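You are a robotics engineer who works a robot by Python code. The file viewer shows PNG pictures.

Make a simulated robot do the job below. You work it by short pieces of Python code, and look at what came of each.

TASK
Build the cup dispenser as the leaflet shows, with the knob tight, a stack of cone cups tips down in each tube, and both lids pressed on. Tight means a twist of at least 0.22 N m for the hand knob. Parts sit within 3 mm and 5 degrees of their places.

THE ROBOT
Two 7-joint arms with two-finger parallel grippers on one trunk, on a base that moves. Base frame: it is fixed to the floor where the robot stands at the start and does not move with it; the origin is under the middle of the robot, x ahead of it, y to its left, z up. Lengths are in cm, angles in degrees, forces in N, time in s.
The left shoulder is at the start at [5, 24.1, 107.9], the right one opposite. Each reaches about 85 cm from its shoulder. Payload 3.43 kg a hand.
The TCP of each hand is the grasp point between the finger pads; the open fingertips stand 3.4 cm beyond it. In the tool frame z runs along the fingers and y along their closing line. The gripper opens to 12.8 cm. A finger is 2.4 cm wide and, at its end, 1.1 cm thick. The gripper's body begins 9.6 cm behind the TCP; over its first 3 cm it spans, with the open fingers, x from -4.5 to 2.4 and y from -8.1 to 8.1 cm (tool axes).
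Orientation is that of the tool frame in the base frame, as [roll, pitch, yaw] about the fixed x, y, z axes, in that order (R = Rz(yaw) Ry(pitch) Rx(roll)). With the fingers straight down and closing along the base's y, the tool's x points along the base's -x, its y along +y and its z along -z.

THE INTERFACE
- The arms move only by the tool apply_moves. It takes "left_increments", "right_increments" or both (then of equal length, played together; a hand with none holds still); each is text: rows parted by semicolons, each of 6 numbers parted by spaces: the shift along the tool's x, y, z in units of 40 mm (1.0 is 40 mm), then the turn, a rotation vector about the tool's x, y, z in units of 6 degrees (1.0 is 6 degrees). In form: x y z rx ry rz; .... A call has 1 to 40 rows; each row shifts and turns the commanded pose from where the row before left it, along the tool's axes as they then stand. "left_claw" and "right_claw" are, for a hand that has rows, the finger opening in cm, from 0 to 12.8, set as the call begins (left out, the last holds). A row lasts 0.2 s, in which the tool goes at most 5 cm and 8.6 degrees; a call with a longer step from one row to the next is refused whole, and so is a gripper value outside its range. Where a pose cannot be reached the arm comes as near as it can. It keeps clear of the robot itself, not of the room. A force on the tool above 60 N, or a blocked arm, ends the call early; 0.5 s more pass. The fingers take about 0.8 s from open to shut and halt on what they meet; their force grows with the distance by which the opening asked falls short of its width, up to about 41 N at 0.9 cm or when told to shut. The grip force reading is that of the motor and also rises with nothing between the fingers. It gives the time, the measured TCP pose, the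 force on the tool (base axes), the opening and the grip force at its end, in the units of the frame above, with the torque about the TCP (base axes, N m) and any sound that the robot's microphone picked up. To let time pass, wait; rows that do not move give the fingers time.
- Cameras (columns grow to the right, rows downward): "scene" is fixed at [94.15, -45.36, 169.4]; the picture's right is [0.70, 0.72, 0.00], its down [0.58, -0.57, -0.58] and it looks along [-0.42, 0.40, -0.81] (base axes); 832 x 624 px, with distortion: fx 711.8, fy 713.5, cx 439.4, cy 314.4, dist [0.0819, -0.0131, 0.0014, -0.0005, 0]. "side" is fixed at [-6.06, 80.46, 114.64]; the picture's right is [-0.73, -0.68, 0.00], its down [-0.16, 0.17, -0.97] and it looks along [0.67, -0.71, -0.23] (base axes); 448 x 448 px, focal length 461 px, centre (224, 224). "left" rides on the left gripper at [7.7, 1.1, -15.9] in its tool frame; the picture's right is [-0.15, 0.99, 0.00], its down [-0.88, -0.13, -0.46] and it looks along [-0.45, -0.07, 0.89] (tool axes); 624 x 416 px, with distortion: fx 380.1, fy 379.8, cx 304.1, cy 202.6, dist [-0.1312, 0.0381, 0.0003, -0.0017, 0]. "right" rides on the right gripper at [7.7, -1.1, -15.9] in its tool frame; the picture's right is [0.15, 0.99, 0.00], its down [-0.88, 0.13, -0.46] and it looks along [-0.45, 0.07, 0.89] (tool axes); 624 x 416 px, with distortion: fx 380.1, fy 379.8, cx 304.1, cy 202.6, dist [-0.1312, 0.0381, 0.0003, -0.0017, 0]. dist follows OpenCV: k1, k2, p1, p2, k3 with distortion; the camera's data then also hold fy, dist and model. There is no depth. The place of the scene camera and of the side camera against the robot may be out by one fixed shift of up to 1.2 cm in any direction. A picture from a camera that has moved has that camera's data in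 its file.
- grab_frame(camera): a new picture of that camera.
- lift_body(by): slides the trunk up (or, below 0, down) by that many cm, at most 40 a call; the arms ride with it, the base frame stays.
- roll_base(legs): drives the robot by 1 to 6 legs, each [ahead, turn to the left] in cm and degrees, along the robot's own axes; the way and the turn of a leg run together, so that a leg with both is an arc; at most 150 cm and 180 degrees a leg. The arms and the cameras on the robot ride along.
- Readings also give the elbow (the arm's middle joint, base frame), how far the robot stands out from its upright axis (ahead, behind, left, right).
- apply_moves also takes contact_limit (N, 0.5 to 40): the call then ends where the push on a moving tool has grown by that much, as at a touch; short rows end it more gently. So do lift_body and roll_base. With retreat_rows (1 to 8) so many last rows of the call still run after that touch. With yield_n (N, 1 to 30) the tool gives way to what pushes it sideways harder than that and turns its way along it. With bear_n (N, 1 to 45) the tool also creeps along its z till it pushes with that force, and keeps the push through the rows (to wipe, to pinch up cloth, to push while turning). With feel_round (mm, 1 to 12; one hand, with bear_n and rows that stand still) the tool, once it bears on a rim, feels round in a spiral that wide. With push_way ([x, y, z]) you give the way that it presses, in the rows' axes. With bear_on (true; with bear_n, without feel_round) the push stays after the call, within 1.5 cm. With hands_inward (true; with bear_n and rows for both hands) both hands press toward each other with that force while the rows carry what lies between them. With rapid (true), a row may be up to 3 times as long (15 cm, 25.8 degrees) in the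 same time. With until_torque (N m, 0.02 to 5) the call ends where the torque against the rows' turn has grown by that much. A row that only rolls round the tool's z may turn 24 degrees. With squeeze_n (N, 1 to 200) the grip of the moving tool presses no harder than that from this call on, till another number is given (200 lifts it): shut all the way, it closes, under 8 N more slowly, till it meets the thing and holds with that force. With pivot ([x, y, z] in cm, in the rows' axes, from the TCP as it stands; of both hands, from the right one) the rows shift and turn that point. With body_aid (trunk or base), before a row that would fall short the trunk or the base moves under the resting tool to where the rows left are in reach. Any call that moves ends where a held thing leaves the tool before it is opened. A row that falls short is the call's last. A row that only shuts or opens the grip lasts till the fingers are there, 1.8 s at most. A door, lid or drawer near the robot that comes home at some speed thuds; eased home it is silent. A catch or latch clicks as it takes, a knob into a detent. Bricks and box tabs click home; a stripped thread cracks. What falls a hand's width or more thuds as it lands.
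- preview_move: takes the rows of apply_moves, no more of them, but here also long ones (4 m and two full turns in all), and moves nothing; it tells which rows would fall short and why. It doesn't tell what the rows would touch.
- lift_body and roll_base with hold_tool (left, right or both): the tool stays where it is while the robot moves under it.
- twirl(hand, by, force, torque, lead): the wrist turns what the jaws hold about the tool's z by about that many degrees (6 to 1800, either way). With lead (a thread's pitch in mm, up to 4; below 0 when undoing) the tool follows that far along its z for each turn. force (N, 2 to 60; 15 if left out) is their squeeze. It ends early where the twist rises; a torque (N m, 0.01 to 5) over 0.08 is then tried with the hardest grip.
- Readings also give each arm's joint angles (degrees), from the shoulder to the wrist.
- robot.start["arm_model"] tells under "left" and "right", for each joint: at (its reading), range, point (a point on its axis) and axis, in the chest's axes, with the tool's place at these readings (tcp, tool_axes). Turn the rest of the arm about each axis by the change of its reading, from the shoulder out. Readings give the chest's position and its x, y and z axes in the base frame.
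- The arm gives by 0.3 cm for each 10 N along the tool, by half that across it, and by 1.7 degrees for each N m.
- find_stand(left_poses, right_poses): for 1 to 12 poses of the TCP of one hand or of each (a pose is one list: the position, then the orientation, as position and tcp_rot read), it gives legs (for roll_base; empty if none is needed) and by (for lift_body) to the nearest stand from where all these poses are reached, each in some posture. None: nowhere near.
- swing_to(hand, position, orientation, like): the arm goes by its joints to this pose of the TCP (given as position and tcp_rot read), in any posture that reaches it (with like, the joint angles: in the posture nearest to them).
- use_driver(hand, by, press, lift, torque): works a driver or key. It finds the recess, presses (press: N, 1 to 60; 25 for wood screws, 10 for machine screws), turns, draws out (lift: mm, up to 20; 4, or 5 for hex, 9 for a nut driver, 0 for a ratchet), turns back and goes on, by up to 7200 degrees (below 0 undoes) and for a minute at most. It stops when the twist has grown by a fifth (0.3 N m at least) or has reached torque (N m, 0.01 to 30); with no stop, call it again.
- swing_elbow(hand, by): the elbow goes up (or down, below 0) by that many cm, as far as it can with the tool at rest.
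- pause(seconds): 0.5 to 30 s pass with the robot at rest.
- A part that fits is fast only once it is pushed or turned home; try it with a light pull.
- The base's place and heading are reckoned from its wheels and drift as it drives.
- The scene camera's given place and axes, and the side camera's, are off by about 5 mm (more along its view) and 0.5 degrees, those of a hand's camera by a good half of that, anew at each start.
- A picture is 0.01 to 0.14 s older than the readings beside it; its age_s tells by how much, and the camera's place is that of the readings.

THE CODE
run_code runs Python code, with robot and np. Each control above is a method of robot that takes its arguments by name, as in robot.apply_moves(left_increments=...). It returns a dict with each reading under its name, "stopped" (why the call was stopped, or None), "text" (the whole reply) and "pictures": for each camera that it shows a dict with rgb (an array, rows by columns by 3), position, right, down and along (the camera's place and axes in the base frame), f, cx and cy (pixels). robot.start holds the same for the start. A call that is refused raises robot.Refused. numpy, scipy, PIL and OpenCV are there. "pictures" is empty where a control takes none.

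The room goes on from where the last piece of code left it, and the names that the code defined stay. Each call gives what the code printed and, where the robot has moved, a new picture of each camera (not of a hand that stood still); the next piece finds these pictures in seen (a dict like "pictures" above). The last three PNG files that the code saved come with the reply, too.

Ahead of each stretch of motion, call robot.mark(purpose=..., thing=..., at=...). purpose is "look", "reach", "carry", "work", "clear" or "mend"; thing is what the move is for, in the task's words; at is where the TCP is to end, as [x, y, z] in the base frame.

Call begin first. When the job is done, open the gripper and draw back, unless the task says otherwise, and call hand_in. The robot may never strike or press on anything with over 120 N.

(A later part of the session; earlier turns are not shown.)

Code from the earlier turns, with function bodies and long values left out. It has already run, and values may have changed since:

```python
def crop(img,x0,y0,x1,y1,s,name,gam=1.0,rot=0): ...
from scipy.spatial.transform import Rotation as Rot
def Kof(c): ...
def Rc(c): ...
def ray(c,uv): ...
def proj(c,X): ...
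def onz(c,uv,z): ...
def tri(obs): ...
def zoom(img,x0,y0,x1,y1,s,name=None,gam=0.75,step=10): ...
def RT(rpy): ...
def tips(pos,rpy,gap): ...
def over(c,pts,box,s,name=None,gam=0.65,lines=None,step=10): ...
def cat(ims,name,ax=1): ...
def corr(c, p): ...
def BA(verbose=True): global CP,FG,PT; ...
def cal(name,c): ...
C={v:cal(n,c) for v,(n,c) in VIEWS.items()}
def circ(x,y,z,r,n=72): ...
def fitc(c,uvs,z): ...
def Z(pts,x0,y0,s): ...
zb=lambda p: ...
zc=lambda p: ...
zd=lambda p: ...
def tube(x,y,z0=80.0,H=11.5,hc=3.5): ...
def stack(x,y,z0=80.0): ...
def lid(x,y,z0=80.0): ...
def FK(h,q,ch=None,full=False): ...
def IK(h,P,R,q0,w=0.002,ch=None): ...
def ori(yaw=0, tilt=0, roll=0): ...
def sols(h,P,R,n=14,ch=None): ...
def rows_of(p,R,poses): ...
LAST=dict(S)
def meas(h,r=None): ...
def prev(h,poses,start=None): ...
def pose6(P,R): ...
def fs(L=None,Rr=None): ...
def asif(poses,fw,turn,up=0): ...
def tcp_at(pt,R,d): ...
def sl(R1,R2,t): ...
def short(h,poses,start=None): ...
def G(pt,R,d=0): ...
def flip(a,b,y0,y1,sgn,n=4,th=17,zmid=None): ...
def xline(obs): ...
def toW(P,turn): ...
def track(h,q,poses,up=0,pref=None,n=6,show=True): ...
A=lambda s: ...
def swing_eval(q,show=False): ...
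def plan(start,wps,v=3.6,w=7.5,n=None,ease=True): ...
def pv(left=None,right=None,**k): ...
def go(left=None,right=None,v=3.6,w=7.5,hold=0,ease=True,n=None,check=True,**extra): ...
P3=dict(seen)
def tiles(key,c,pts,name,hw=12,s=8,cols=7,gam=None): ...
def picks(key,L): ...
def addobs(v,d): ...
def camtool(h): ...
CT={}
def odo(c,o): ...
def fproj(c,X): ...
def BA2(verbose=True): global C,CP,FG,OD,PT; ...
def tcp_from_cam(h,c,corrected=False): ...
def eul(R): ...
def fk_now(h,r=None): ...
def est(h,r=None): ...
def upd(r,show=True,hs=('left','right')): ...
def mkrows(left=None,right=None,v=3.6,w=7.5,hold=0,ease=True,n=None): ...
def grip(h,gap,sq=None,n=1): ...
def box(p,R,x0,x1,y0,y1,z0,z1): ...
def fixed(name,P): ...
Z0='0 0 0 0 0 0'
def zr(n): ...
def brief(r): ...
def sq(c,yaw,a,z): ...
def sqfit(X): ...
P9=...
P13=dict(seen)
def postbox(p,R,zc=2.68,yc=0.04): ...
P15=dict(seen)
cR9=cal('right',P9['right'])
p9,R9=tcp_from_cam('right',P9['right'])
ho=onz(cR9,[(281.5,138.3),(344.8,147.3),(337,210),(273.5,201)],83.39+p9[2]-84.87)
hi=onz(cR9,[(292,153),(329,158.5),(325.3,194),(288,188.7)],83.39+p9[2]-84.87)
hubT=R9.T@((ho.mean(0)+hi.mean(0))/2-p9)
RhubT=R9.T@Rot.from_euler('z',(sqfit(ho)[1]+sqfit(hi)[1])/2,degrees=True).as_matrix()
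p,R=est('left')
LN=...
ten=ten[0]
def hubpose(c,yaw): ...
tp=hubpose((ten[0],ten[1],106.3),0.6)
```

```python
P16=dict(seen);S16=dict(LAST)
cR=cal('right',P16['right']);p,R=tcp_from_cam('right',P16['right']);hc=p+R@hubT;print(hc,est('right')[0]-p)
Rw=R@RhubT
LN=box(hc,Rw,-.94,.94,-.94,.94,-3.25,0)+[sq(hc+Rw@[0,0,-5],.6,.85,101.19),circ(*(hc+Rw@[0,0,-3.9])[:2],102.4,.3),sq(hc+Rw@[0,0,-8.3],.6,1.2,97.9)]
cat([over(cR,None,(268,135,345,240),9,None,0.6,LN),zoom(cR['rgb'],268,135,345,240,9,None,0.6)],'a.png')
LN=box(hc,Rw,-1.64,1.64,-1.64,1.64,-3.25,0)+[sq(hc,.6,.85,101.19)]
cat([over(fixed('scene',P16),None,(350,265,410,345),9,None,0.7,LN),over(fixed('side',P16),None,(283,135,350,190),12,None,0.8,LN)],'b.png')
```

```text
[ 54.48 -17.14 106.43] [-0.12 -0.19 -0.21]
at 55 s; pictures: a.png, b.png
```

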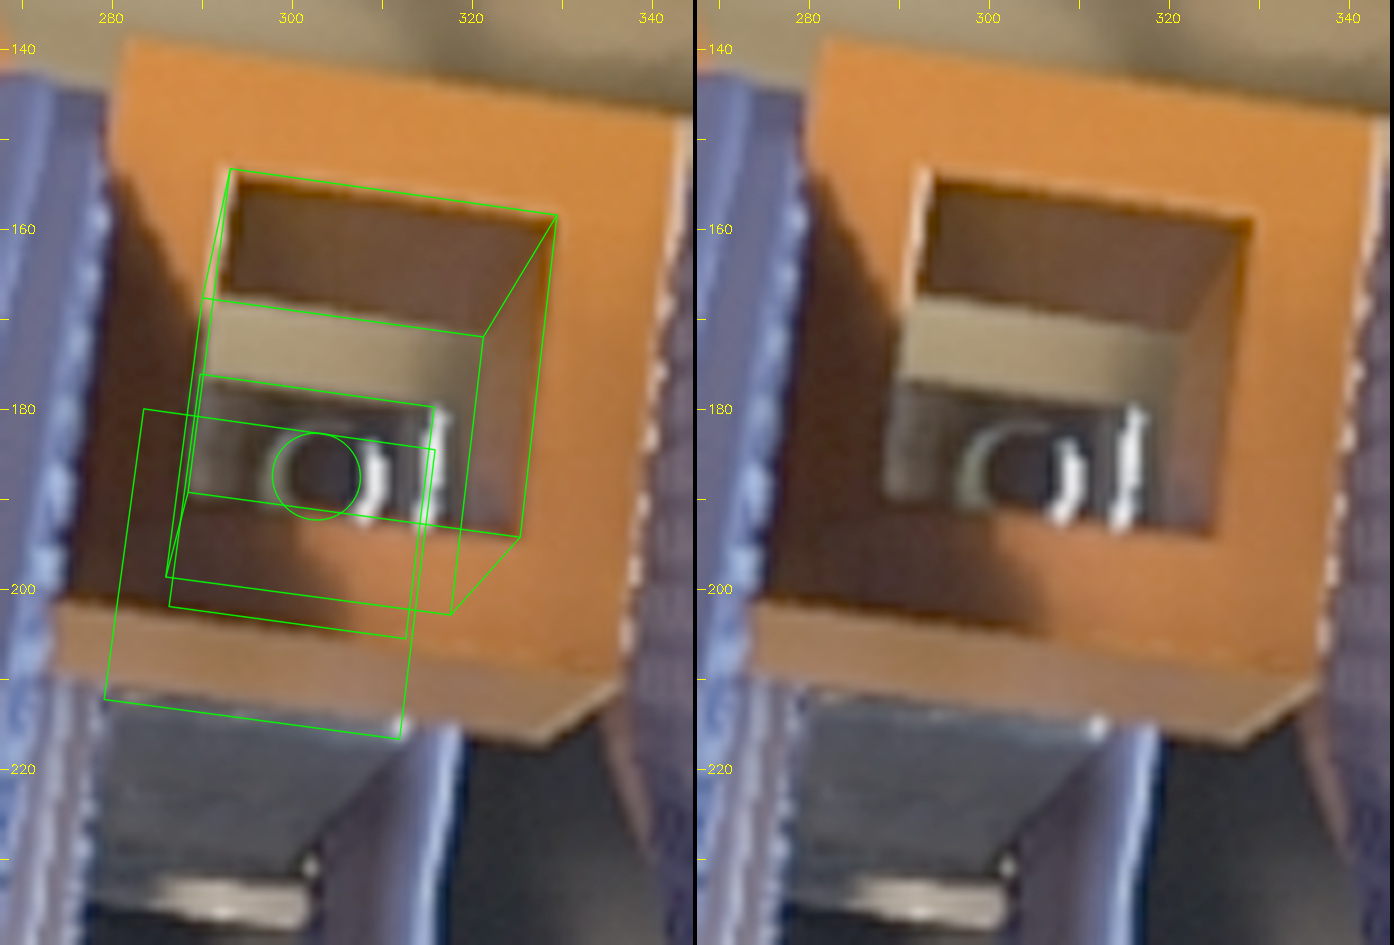

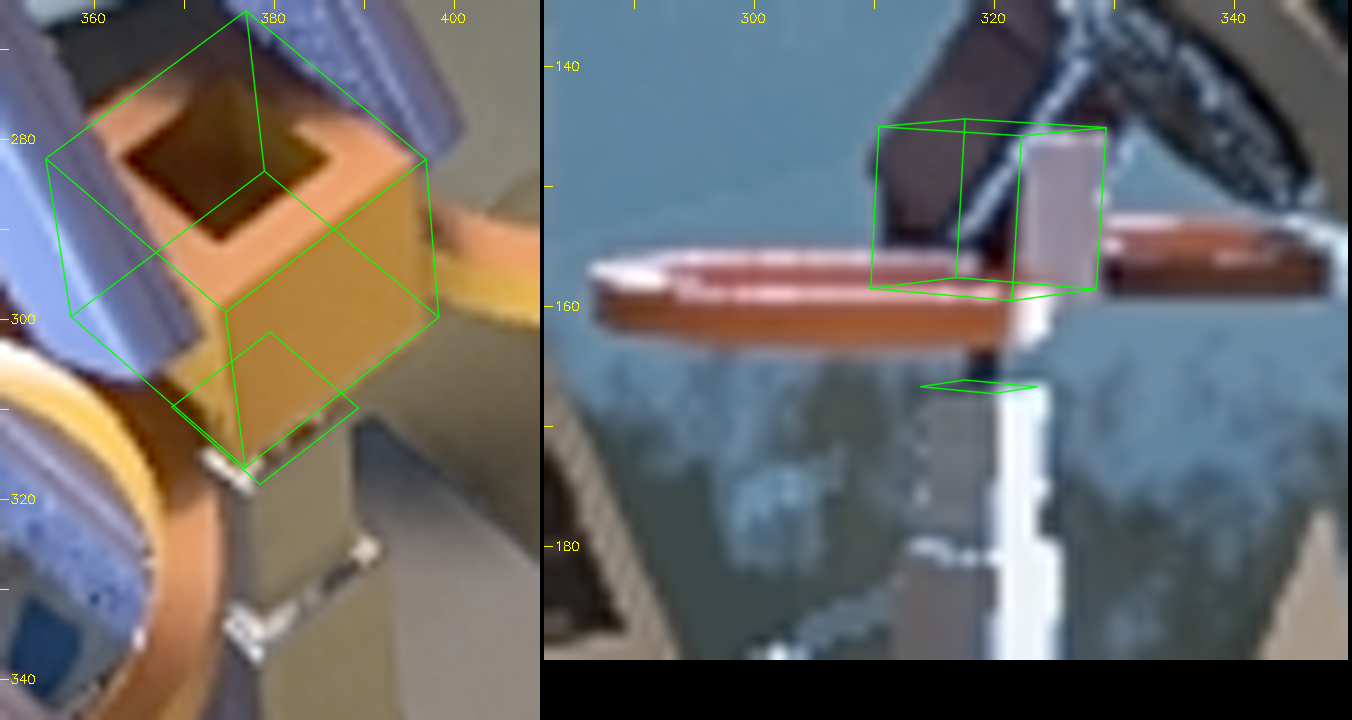

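```python
p,R=est('right')
r=go(right=[(p+[0,-.04,-.6],R),(p+[0,-.04,-5.6],R)],v=0.5,ease=False,contact_limit=10)
brief(r);p,R=est('right');print(p,p+R@hubT)
```

```text
t 58.2 stopped: stopped in row 12 (right hand): the force on the tool changed by as much as was asked; the commanded pose now lies on the row's line, as far along as the tool got
  right [52.97, -17.39, 102.73] [179.9, -35.7, 0.7] F [0.2, -0.9, 0.7] T [-0.04, 0.0, 0.0] gap 3.2 gf 41.1 
    q [108.7, 17.4, -101.8, 96.6, 74.8, -64.2, -114.7] elb [21.04, -41.21, 125.27]
['time_s: 58.2', "right joints allow a turn about the tool's z of: [330.0, -60.0]", "stopped in row 12 (right hand): the force on the tool changed by as much as was asked; the commanded pose now lies on the row's line, as far along as the tool got"]
[ 52.92 -17.37 102.71] [ 54.35 -17.36 101.24]
at 58 s; pictures: scene, right, left, side
```

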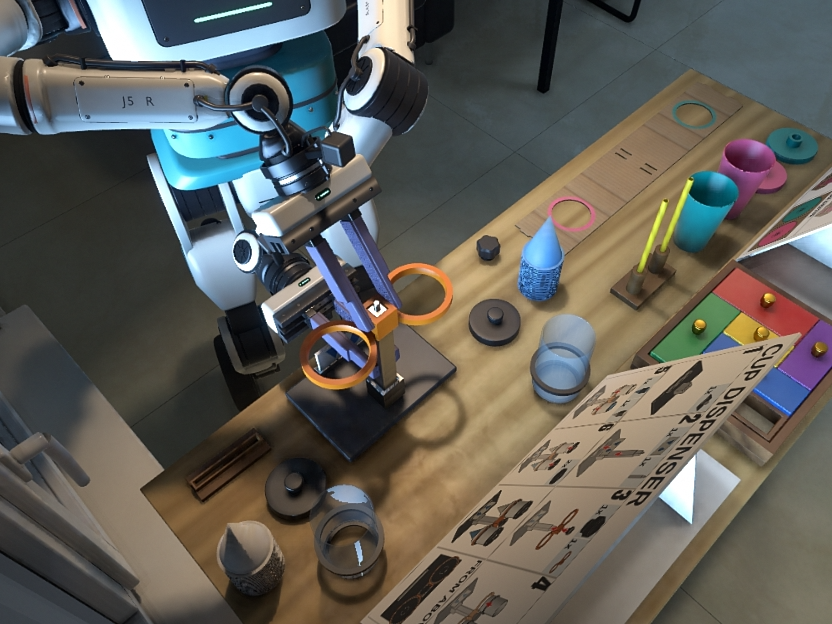

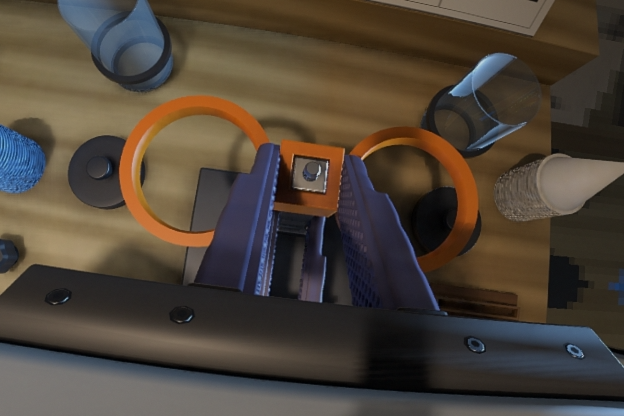

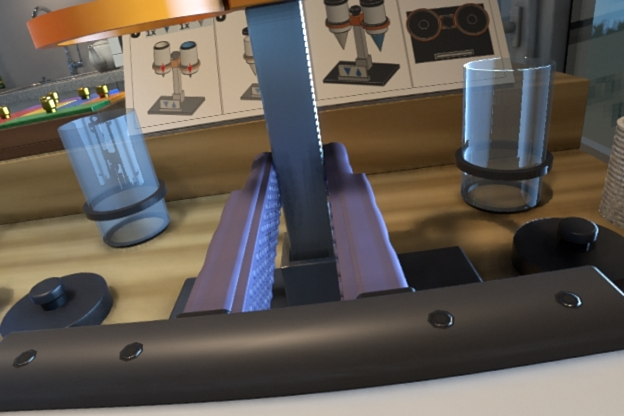

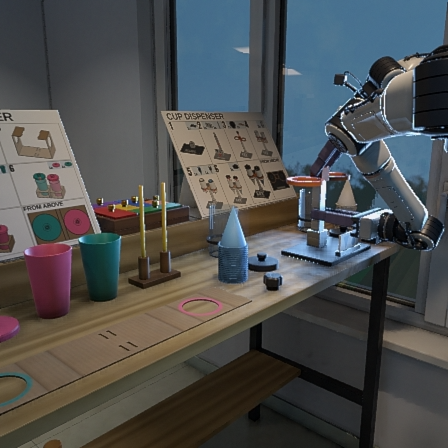

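```python
P17=dict(seen);S17=dict(LAST)
kn=PT['knob'];print(kn)
for v,uvs in(('L0',[(311.5,106),(343.5,102)]),('R3',[(322.5,245.5),(353.5,233)])): X=onz(C[v],uvs,kn[2]);print(v,np.degrees(np.arctan2(*(X[1]-X[0])[[1,0]])),np.linalg.norm(X[1]-X[0]))
zoom(P3['right']['rgb'],315,215,365,265,12,'a.png',0.55)
pl,Rl=est('left');pr,Rr=est('right')
Lw1=[(pl+[-2.6,0,0.2],ori(0.6,90,180))]
Lw2=[((48.3,-9,91.5),ori(-12,84,180)),((46.5,3,96),ori(-25,50,180)),((45.7,10.5,95),ori(-30,10,180)),((kn[0],kn[1],90),ori(-30,0,180))]
print(short('left',Lw1+Lw2+[((kn[0],kn[1],84.5),ori(-30,0,180)),((47,5,106),ori(-30,0,180)),((54.2,-17.3,108.5),ori(-30,0,180))],est('left')))
```

```text
[45.92 11.52 82.9 ]
L0 88.94445331979668 3.7750851057062205
R3 -103.06326763308236 3.7008519100464916
left: row 3, 4 (row 3: joint 4, 5 at its end ; short by 3.8 cm and 10.0 degrees; another posture of the arm reaches the last pose)
at 58 s; pictures: scene, side, a.png
```

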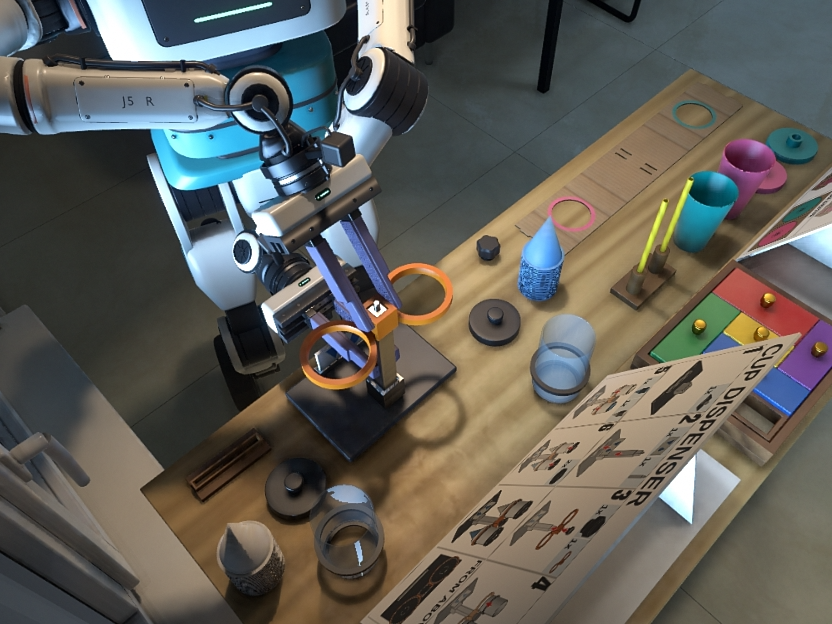

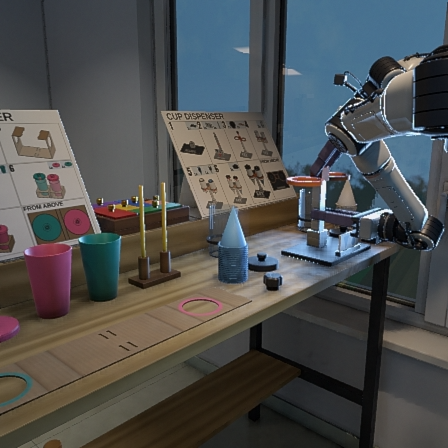

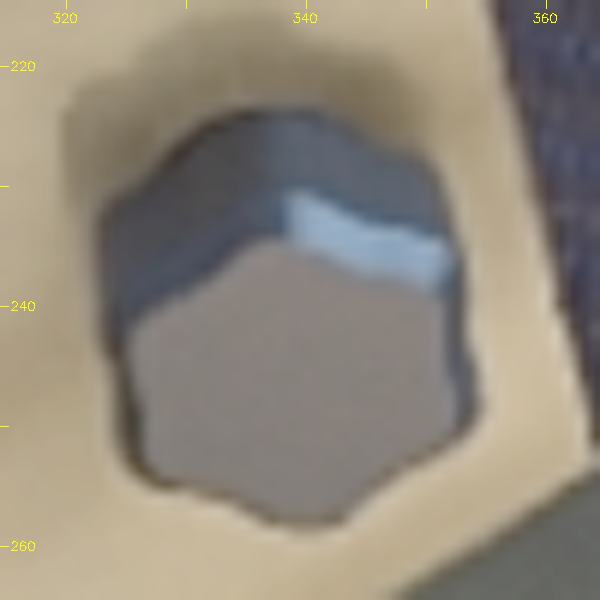

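```python
Rk=ori(-31,0,180)
Lw2=[((48.8,-10,90.5),ori(-15,78,180)),((49.3,-2.5,91),ori(-38,45,180)),((47.3,7,92),ori(-35,14,180)),((kn[0],kn[1],89.5),Rk)]
t=short('left',Lw1+Lw2+[((kn[0],kn[1],84.5),Rk),((47,5,106),Rk),((54.2,-17.3,108.5),Rk)],est('left'));print(t)
if 'every row' in t:
    robot.mark(purpose='clear',thing='post and ring bracket',at=list(Lw1[0][0]))
    dl=Rl.T@np.array([-2.6,0,0.4])/4;dr=Rr.T@np.array([-4.5,0,3.5])/4
    f=lambda d,k:'%f %f %f 0 0 0'%tuple(d*k)
    r=upd(robot.apply_moves(left_increments='; '.join([Z0,Z0,Z0,f(dl,.35),f(dl,.65)]),right_increments='; '.join([Z0,Z0,Z0,f(dr,.35),f(dr,.65)]),left_claw=5.4,right_claw=5.0))
    robot.mark(purpose='reach',thing='hand knob',at=[kn[0],kn[1],84.5])
    r=go(left=Lw2)
```

```text
left: row 3 (row 3: joint 3, 5 at its end ; short by 4.0 cm and 20.0 degrees; another posture of the arm reaches the last pose)
at 58 s; pictures: scene, side
```

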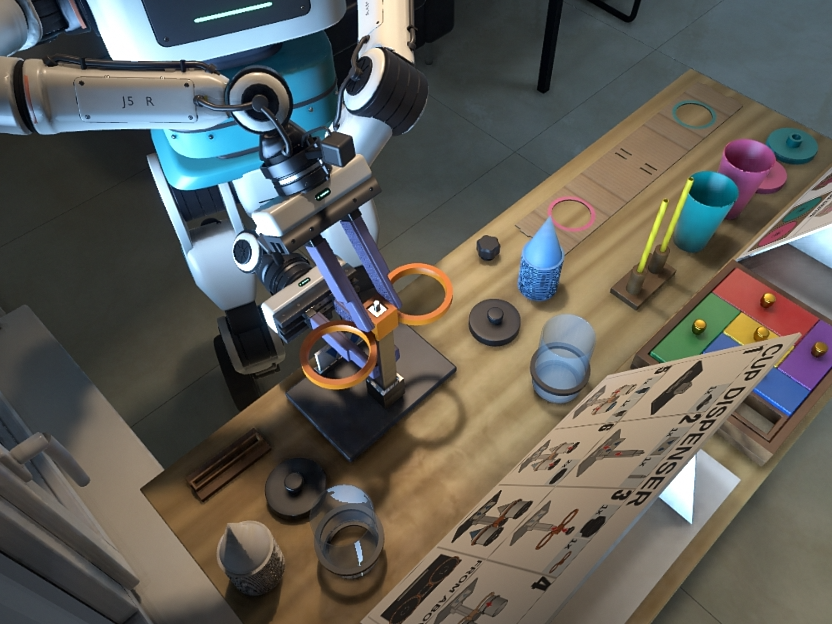

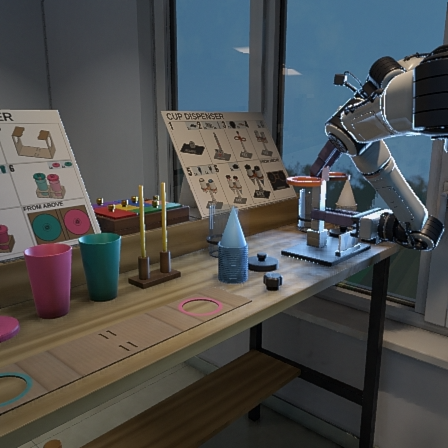

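```python
def dense(h,wps,start=None,**k):
    st=start or est(h);PL=plan(st,wps,**k)
    if len(PL)>40: PL=plan(st,wps,n=40,**k)
    return '%d rows: '%len(PL)+short(h,PL,st)
cands={
'a':[((47.5,-9,90.5),ori(3,70,180)),((47,-1,91),ori(0,35,180)),((46.3,7.5,91.5),ori(-20,8,180))],
'b':[((48,-10,90.5),ori(-5,65,180)),((47.5,-3,91),ori(-10,25,180)),((46.5,6,91.5),ori(-25,3,180))],
'c':[((48,-8,90.5),ori(10,75,180)),((48,2,92),ori(10,40,180)),((46.5,9,92),ori(-15,10,180))]}
for k,m in cands.items(): print(k,dense('left',Lw1+m+[((kn[0],kn[1],89.5),Rk),((kn[0],kn[1],84.5),Rk)]))
```

```text
a 18 rows: every row is in reach
b 19 rows: every row is in reach
c 20 rows: every row is in reach
at 58 s; pictures: scene, side
```

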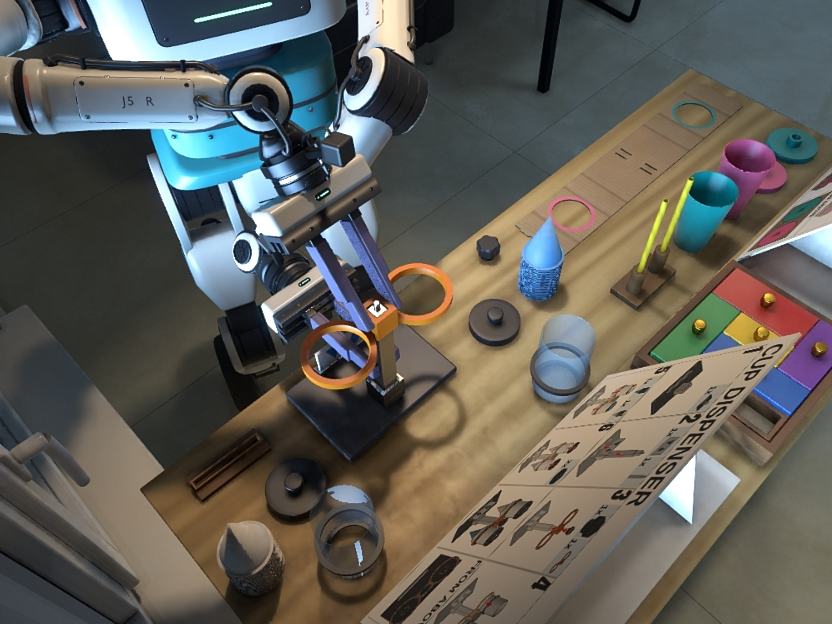

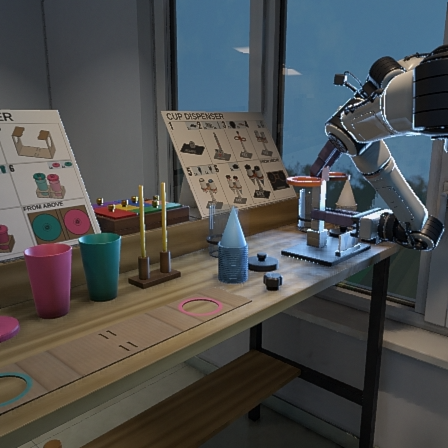

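```python
robot.mark(purpose='clear',thing='post and ring bracket',at=list(Lw1[0][0]))
dl=Rl.T@np.array([-2.6,0,0.4])/4;dr=Rr.T@np.array([-4.5,0,3.5])/4
f=lambda d,k:'%f %f %f 0 0 0'%tuple(d*k)
r=upd(robot.apply_moves(left_increments='; '.join([Z0,Z0,Z0,f(dl,.35),f(dl,.65)]),right_increments='; '.join([Z0,Z0,Z0,f(dr,.35),f(dr,.65)]),left_claw=5.4,right_claw=5.0))
robot.mark(purpose='reach',thing='hand knob',at=[kn[0],kn[1],84.5])
r=go(left=cands['a']+[((kn[0],kn[1],89.0),Rk)])
```

```text
t 59.9 stopped: None
  left [49.51, -17.38, 90.13] [19.2, -89.0, 161.2] F [1.4, 0.5, 0.2] T [-0.04, -0.02, 0.01] gap 5.45 gf 0.0 
    q [82.7, -18.3, -137.5, 82.2, -156.2, 114.4, 141.3] elb [36.03, 0.98, 111.18]
  right [48.46, -17.23, 106.2] [-179.8, -35.5, 0.5] F [-0.1, 0.5, 0.3] T [-0.02, 0.04, 0.01] gap 5.0 gf 0.1 
    q [113.0, 21.7, -98.8, 105.7, 77.8, -68.8, -111.4] elb [18.73, -42.72, 127.56]
t 63.6 stopped: None
  left [45.7, 11.57, 89.13] [-179.9, 0.3, -30.9] F [0.1, 0.7, 0.0] T [0.03, -0.02, -0.01] gap 5.45 gf 0.0 
    q [107.5, 59.2, -117.8, 119.3, -88.1, 74.9, 46.7] elb [37.74, 39.59, 120.44]
at 64 s; pictures: scene, right, left, side
```

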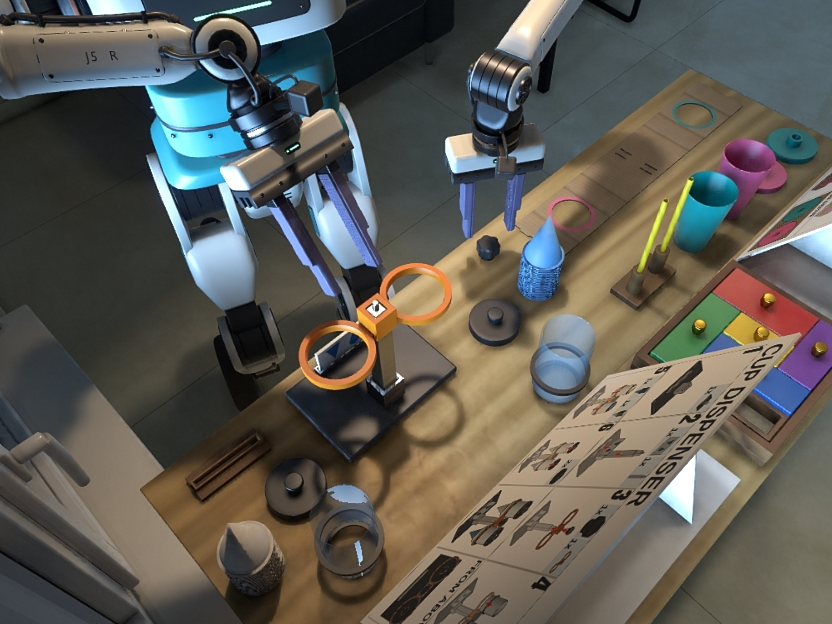

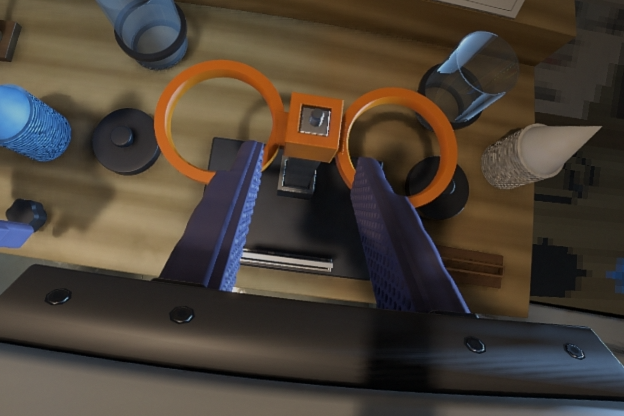

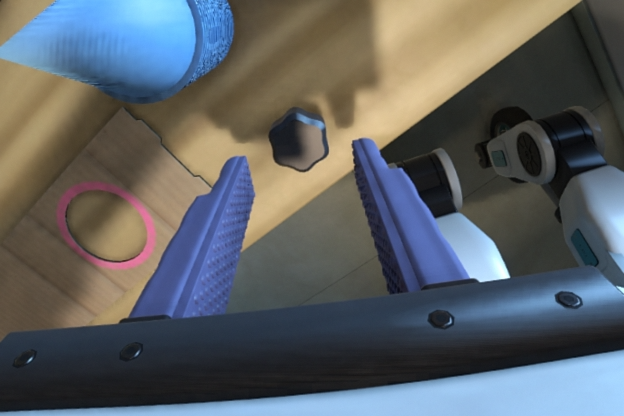

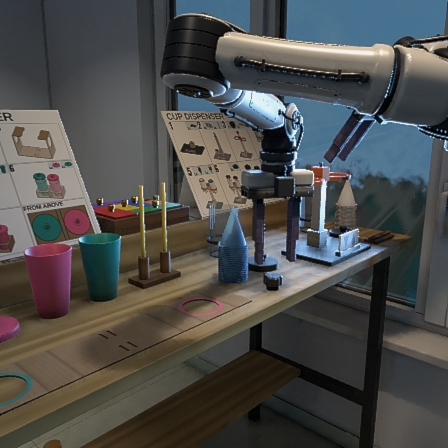

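```python
P18=dict(seen);S18=dict(LAST)
cL=cal('left',P18['left']);cR=cal('right',P18['right'])
def hexk(c,z,yaw,r=1.88):
    t=np.radians(np.arange(0,361,60)+yaw);return np.c_[c[0]+r*np.cos(t),c[1]+r*np.sin(t),np.full(7,z)]
cat([over(cL,None,(258,95,340,182),9,None,0.6,[hexk(kn,82.9,89),circ(kn[0],kn[1],82.9,.05)]),zoom(cL['rgb'],258,95,340,182,9,None,0.6)],'a.png')
LN=[sq(ten,.6,1.64,101.22),circ(ten[0],ten[1],102.4,.38),np.array([PT[k] for k in('pA','pB','pC','pD','pA')])]+[circ(ten[0]-s*.065,ten[1]+s*6.23,98.95,r) for s in(1,-1) for r in(3.62,4.44)]
over(cR,None,(145,50,470,290),4,'b.png',0.6,LN)
over(fixed('scene',P18),None,(280,255,465,465),5,'c.png',0.7,LN)
```

```text
at 64 s; pictures: a.png, b.png, c.png
```

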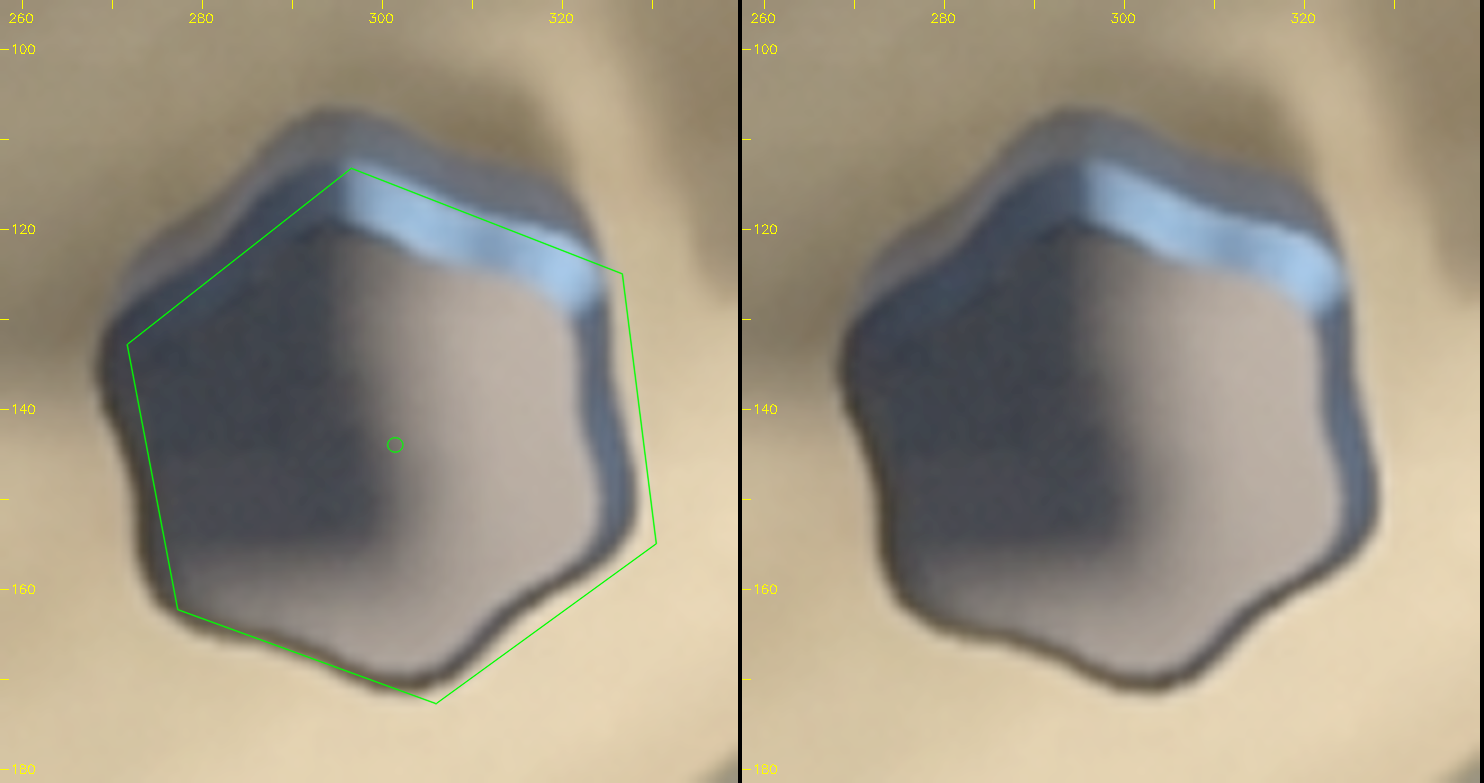

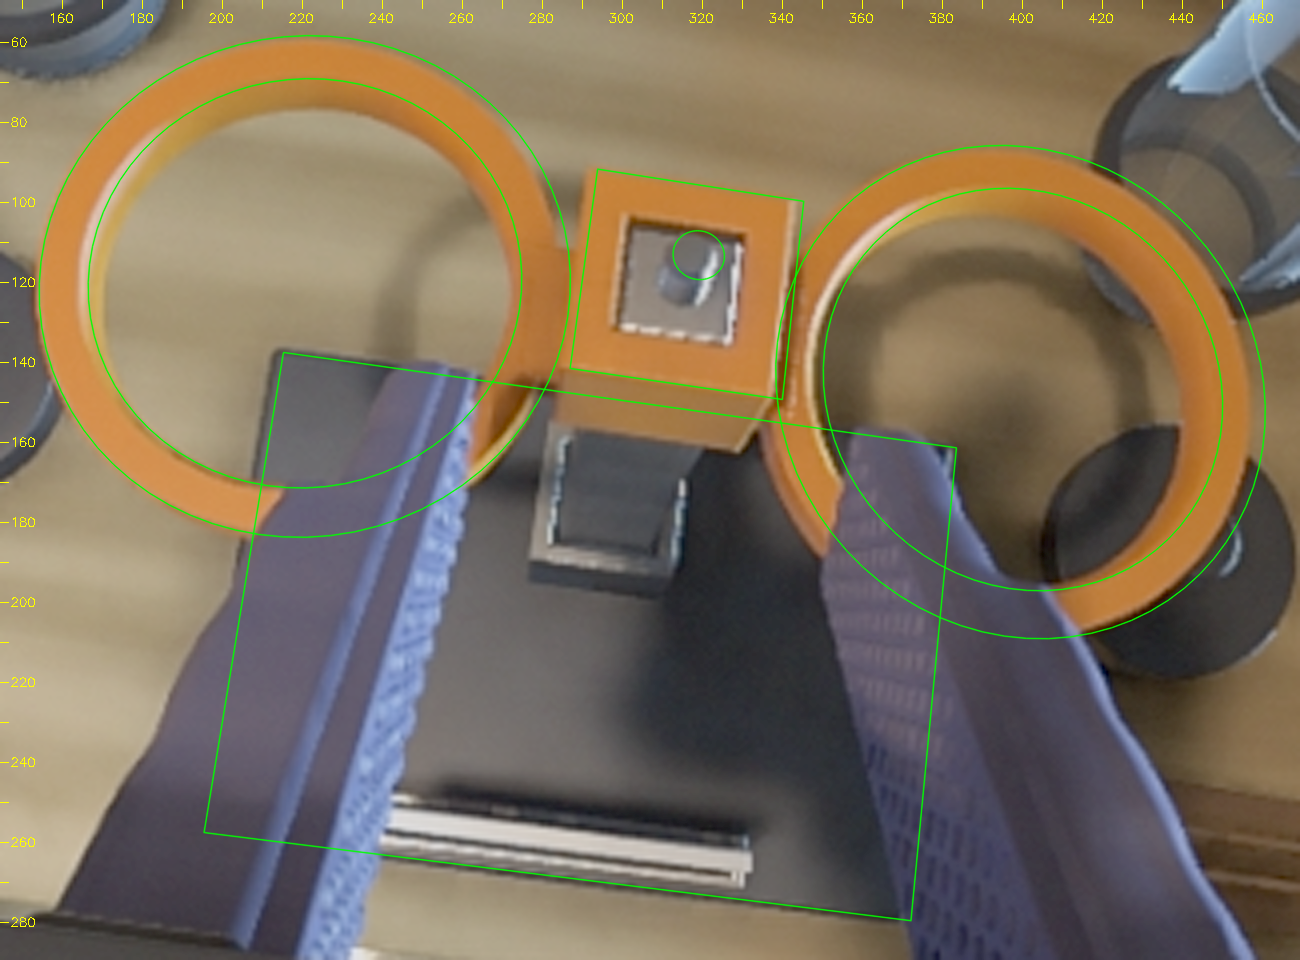

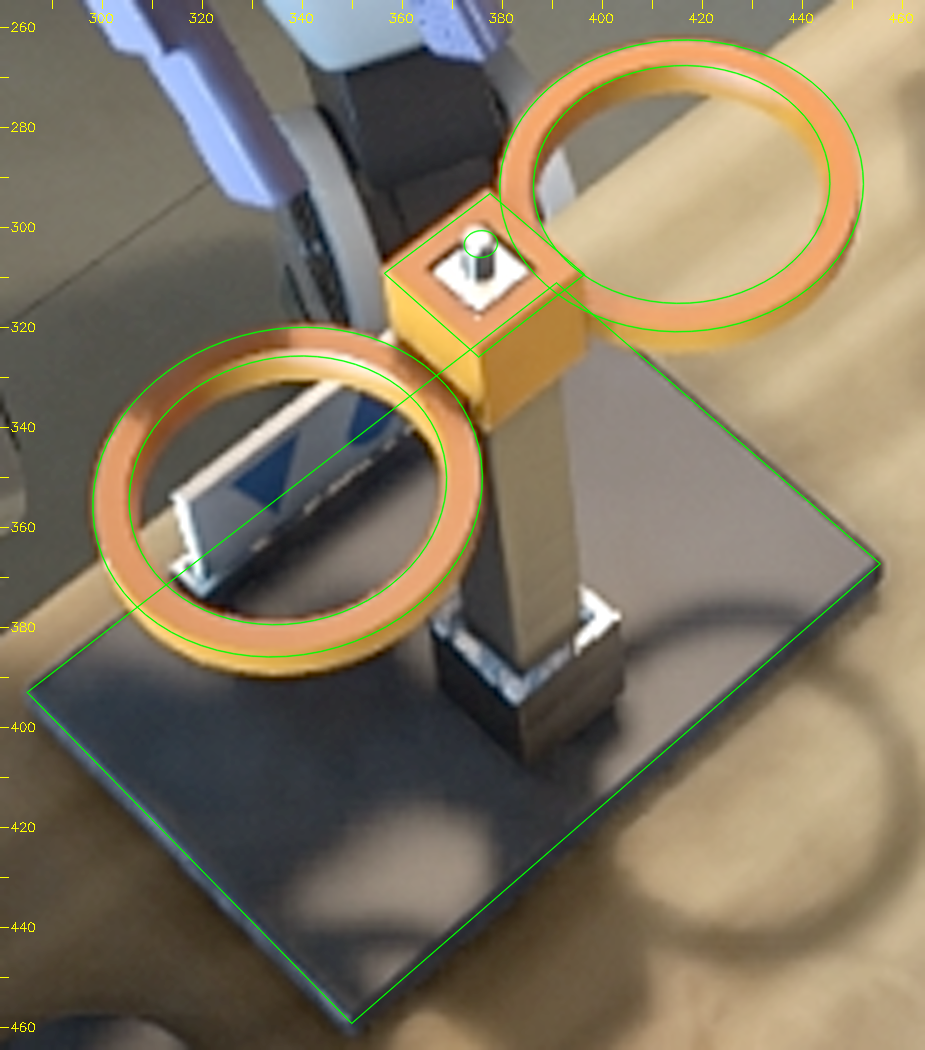

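```python
def rel(h,c,X):
    # world place of a point seen by a hand camera, shifted by that picture's pose noise against the best estimate of the hand
    return np.array(X)+est(h)[0]-tcp_from_cam(h,c)[0]
kv=onz(cL,[(295,119.3),(321,129.5),(323.5,153.5),(303,169.5),(277,161),(273,137)],82.9-(est('left')[0]-tcp_from_cam('left',P18['left'])[0])[2])
kc=rel('left',P18['left'],kv.mean(0));print(kc,est('left')[0],np.degrees(np.angle(np.mean(np.exp(6j*np.arctan2(*(kv-kv.mean(0))[:,[1,0]].T))))/6))
Rs=ori(0.6,58,180);gs=tcp_at((54.2,-17.35,90.3),Rs,2.2)
Lw=[((kc[0],kc[1],87),Rk),((kc[0],kc[1],84.55),Rk)]
Rw=[((46,-17.3,100.3),ori(.6,48,180)),(gs-5.5*Rs[:,2],Rs),(gs,Rs)]
robot.mark(purpose='reach',thing='hand knob (left), post to steady it (right)',at=[kc[0],kc[1],84.55])
r=go(left=Lw,right=Rw,v=2.4,left_claw=4.8,right_claw=4.4)
```

```text
[45.98 11.5  82.9 ] [45.7  11.53 89.16] 29.325763418427137
t 66.1 stopped: None
  left [46.03, 11.6, 84.36] [-180.0, 0.0, -30.9] F [-0.3, 0.6, -0.5] T [-0.04, 0.01, -0.01] gap 4.86 gf 0.0 
    q [103.1, 57.5, -121.6, 117.1, -93.1, 68.5, 47.4] elb [38.53, 38.6, 118.94]
  right [52.22, -17.37, 91.69] [179.7, -57.9, 0.8] F [0.3, 0.4, -0.2] T [0.02, -0.01, 0.01] gap 4.39 gf 0.1 
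    q [92.7, 19.6, -115.3, 110.0, 18.8, -62.0, -78.3] elb [21.52, -42.82, 116.44]
at 66 s; pictures: scene, right, left, side
```

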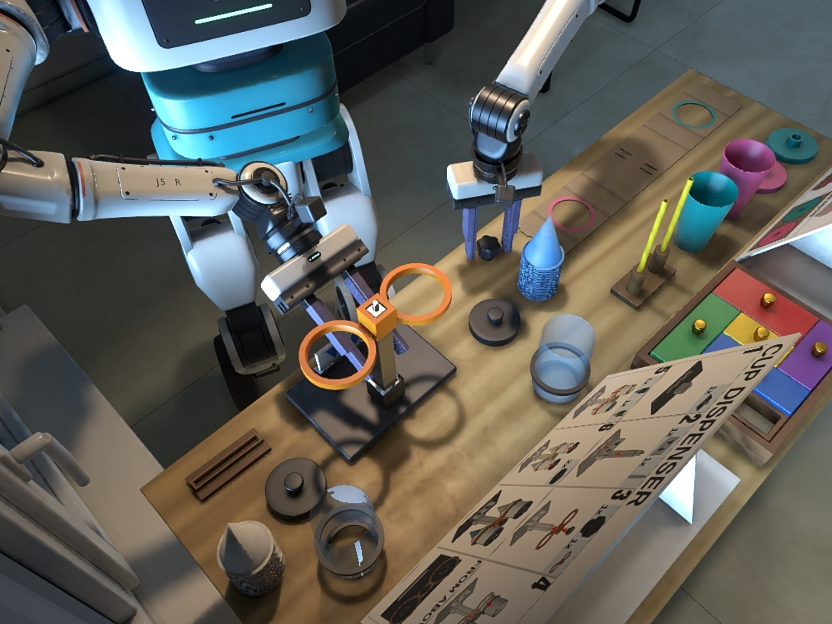

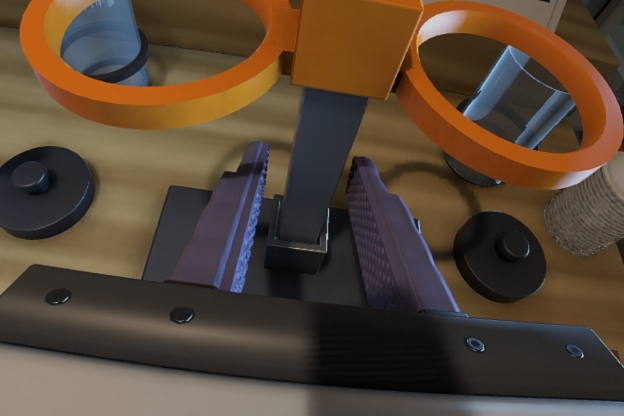

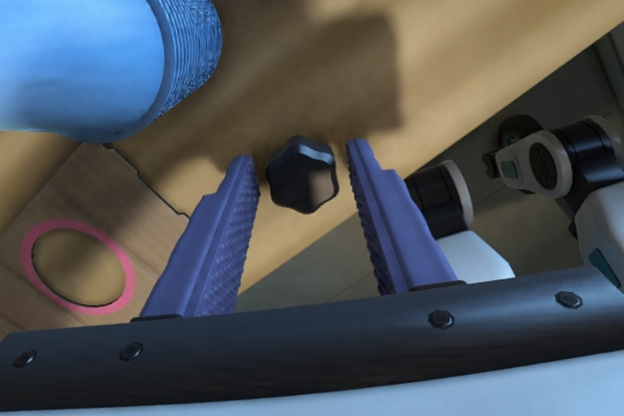

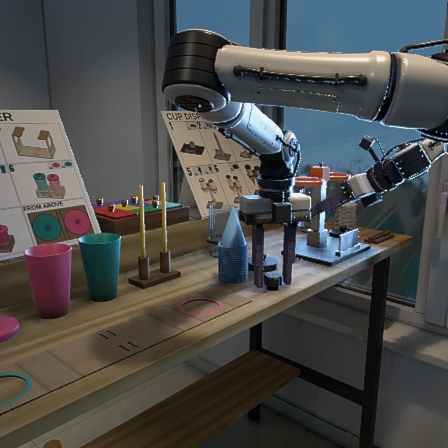

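```python
P19=dict(seen);S19=dict(LAST)
ctL=corr(CT['left'],CP['left']);ctR=corr(CT['right'],CP['right']);ctL['rgb']=P19['left']['rgb'];ctR['rgb']=P19['right']['rgb']
zt=est('left')[0][2]-82.9;print(est('left')[0],est('right')[0],zt)
cat([over(ctL,None,(255,125,350,222),8,None,0.55,[hexk((0,0),zt,0,1.62),circ(0,0,zt,.05)]),zoom(ctL['rgb'],255,125,350,222,8,None,0.55)],'a.png')
p,R=tcp_from_cam('right',P19['right']);a=p+R@[0,0,2.3]
LN=box((a[0],a[1],0),Rot.from_euler('z',.6,degrees=True).as_matrix(),-1.2,1.2,-1.2,1.2,85.33,97.9);print(a)
over(cal('right',P19['right']),None,(240,70,390,280),5,'b.png',0.6,LN)
```

```text
[45.98 11.58 84.28] [ 52.17 -17.4   91.6 ] 1.3842320008630082
[ 54.31 -17.25  90.5 ]
at 66 s; pictures: a.png, b.png
```

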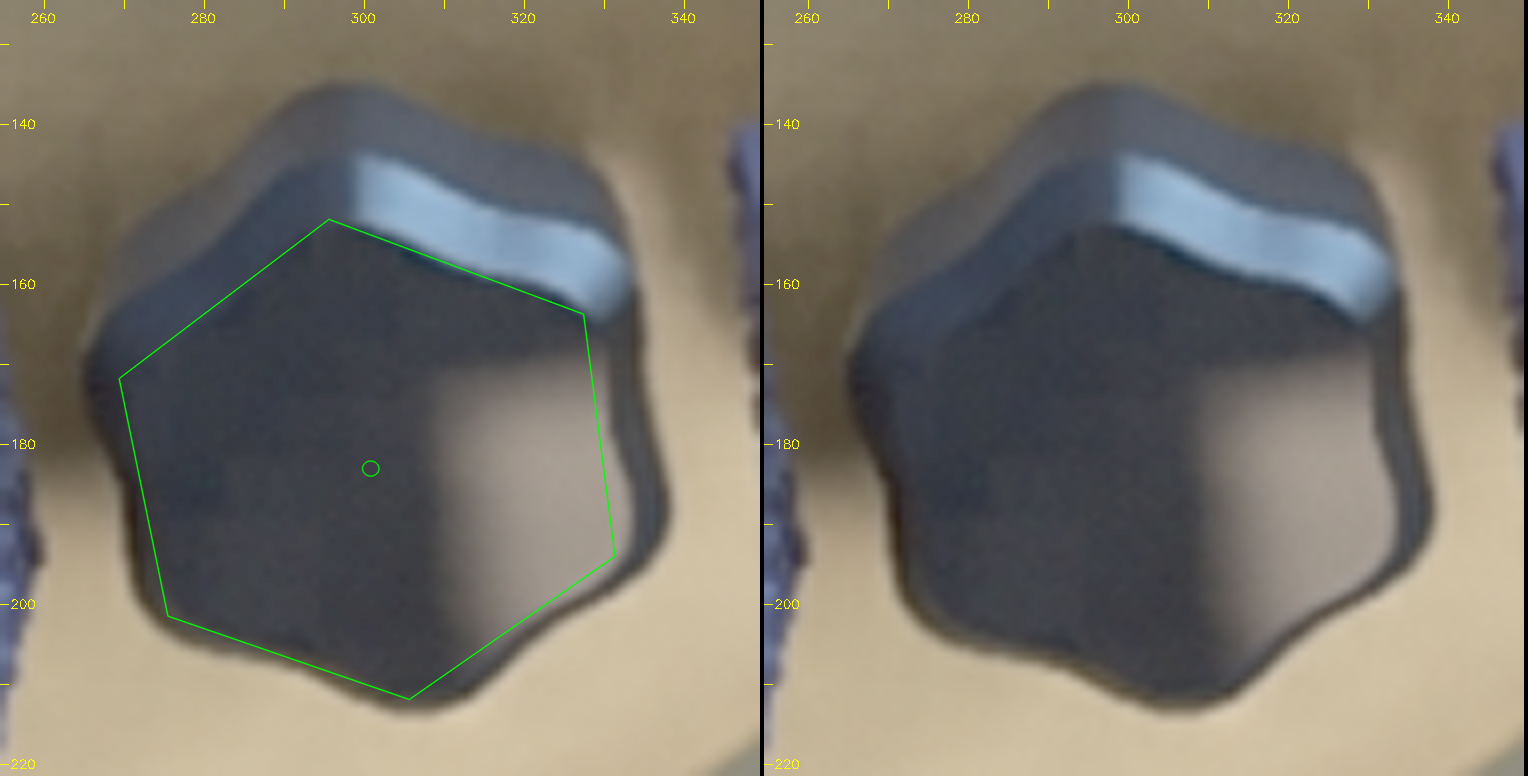

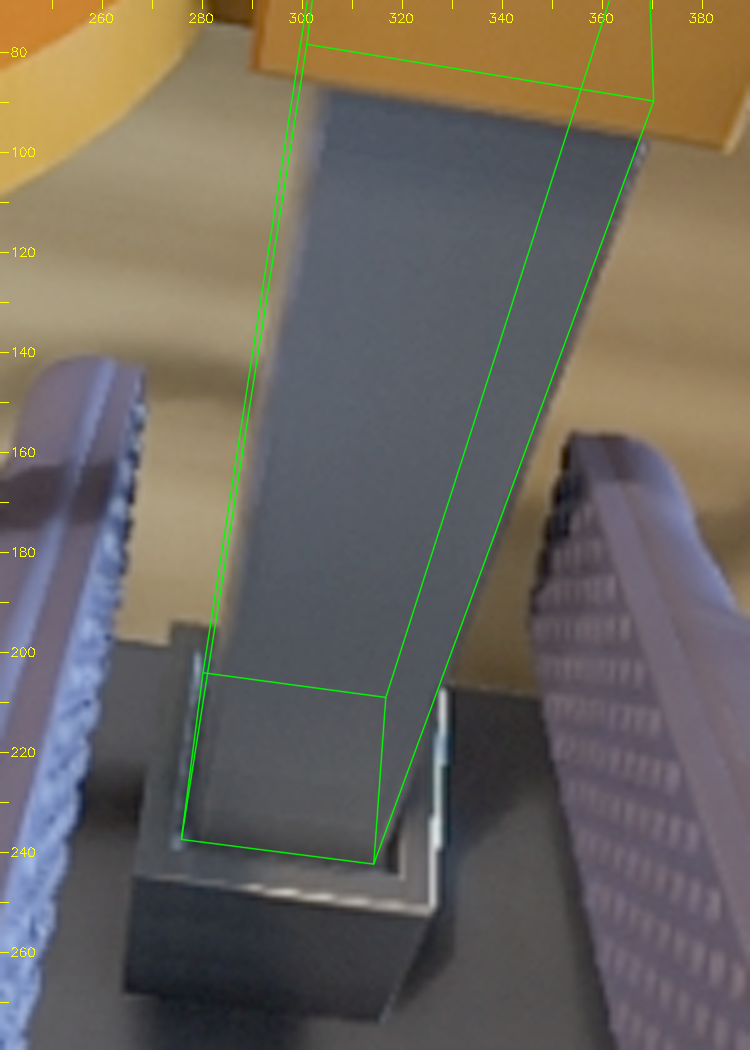

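```python
pr,Rr=est('right');dr=Rr.T@np.array([0,-.05,0])/4
r=upd(robot.apply_moves(left_increments='0 0.015 0 0 0 0; '+zr(3),right_increments=f(dr,1)+'; '+zr(3),left_claw=0,right_claw=0,squeeze_n=200))
pl,Rl=est('left');knobT=pl[2]-80.15;print(pl,knobT)
stud=np.array([54.2,-17.27,102.4])
tp=np.array([stud[0],stud[1],stud[2]+knobT+0.8])
robot.mark(purpose='carry',thing='hand knob',at=list(tp-[0,0,1.2]))
r=go(left=[(pl+[0,-.5,6],Rk),((48.5,4,104),Rk),((53.3,-12,109),Rk),(tp,Rk)])
```

```text
t 67.2 stopped: None
  left [46.11, 11.44, 84.32] [-180.0, -0.1, -31.0] F [-0.5, 0.2, -0.1] T [0.0, -0.01, 0.02] gap 3.54 gf 40.4 
    q [103.0, 57.2, -121.4, 117.1, -93.2, 68.5, 47.6] elb [38.7, 38.2, 119.02]
  right [52.23, -17.42, 91.7] [179.7, -57.9, 0.8] F [0.4, -1.1, 0.4] T [-0.01, 0.0, 0.03] gap 2.35 gf 41.0 
    q [92.8, 19.6, -115.3, 110.0, 18.8, -62.0, -78.4] elb [21.52, -42.82, 116.44]
[46.03 11.39 84.29] 4.135287022407894
t 70.7 stopped: None
  left [54.46, -17.06, 107.15] [180.0, 0.1, -31.0] F [0.5, 0.1, -1.1] T [0.0, 0.01, 0.01] gap 3.54 gf 41.0 
    q [111.1, -1.1, -103.8, 43.4, -65.4, 96.0, 32.3] elb [39.31, 8.56, 126.83]
at 71 s; pictures: scene, right, left, side
```

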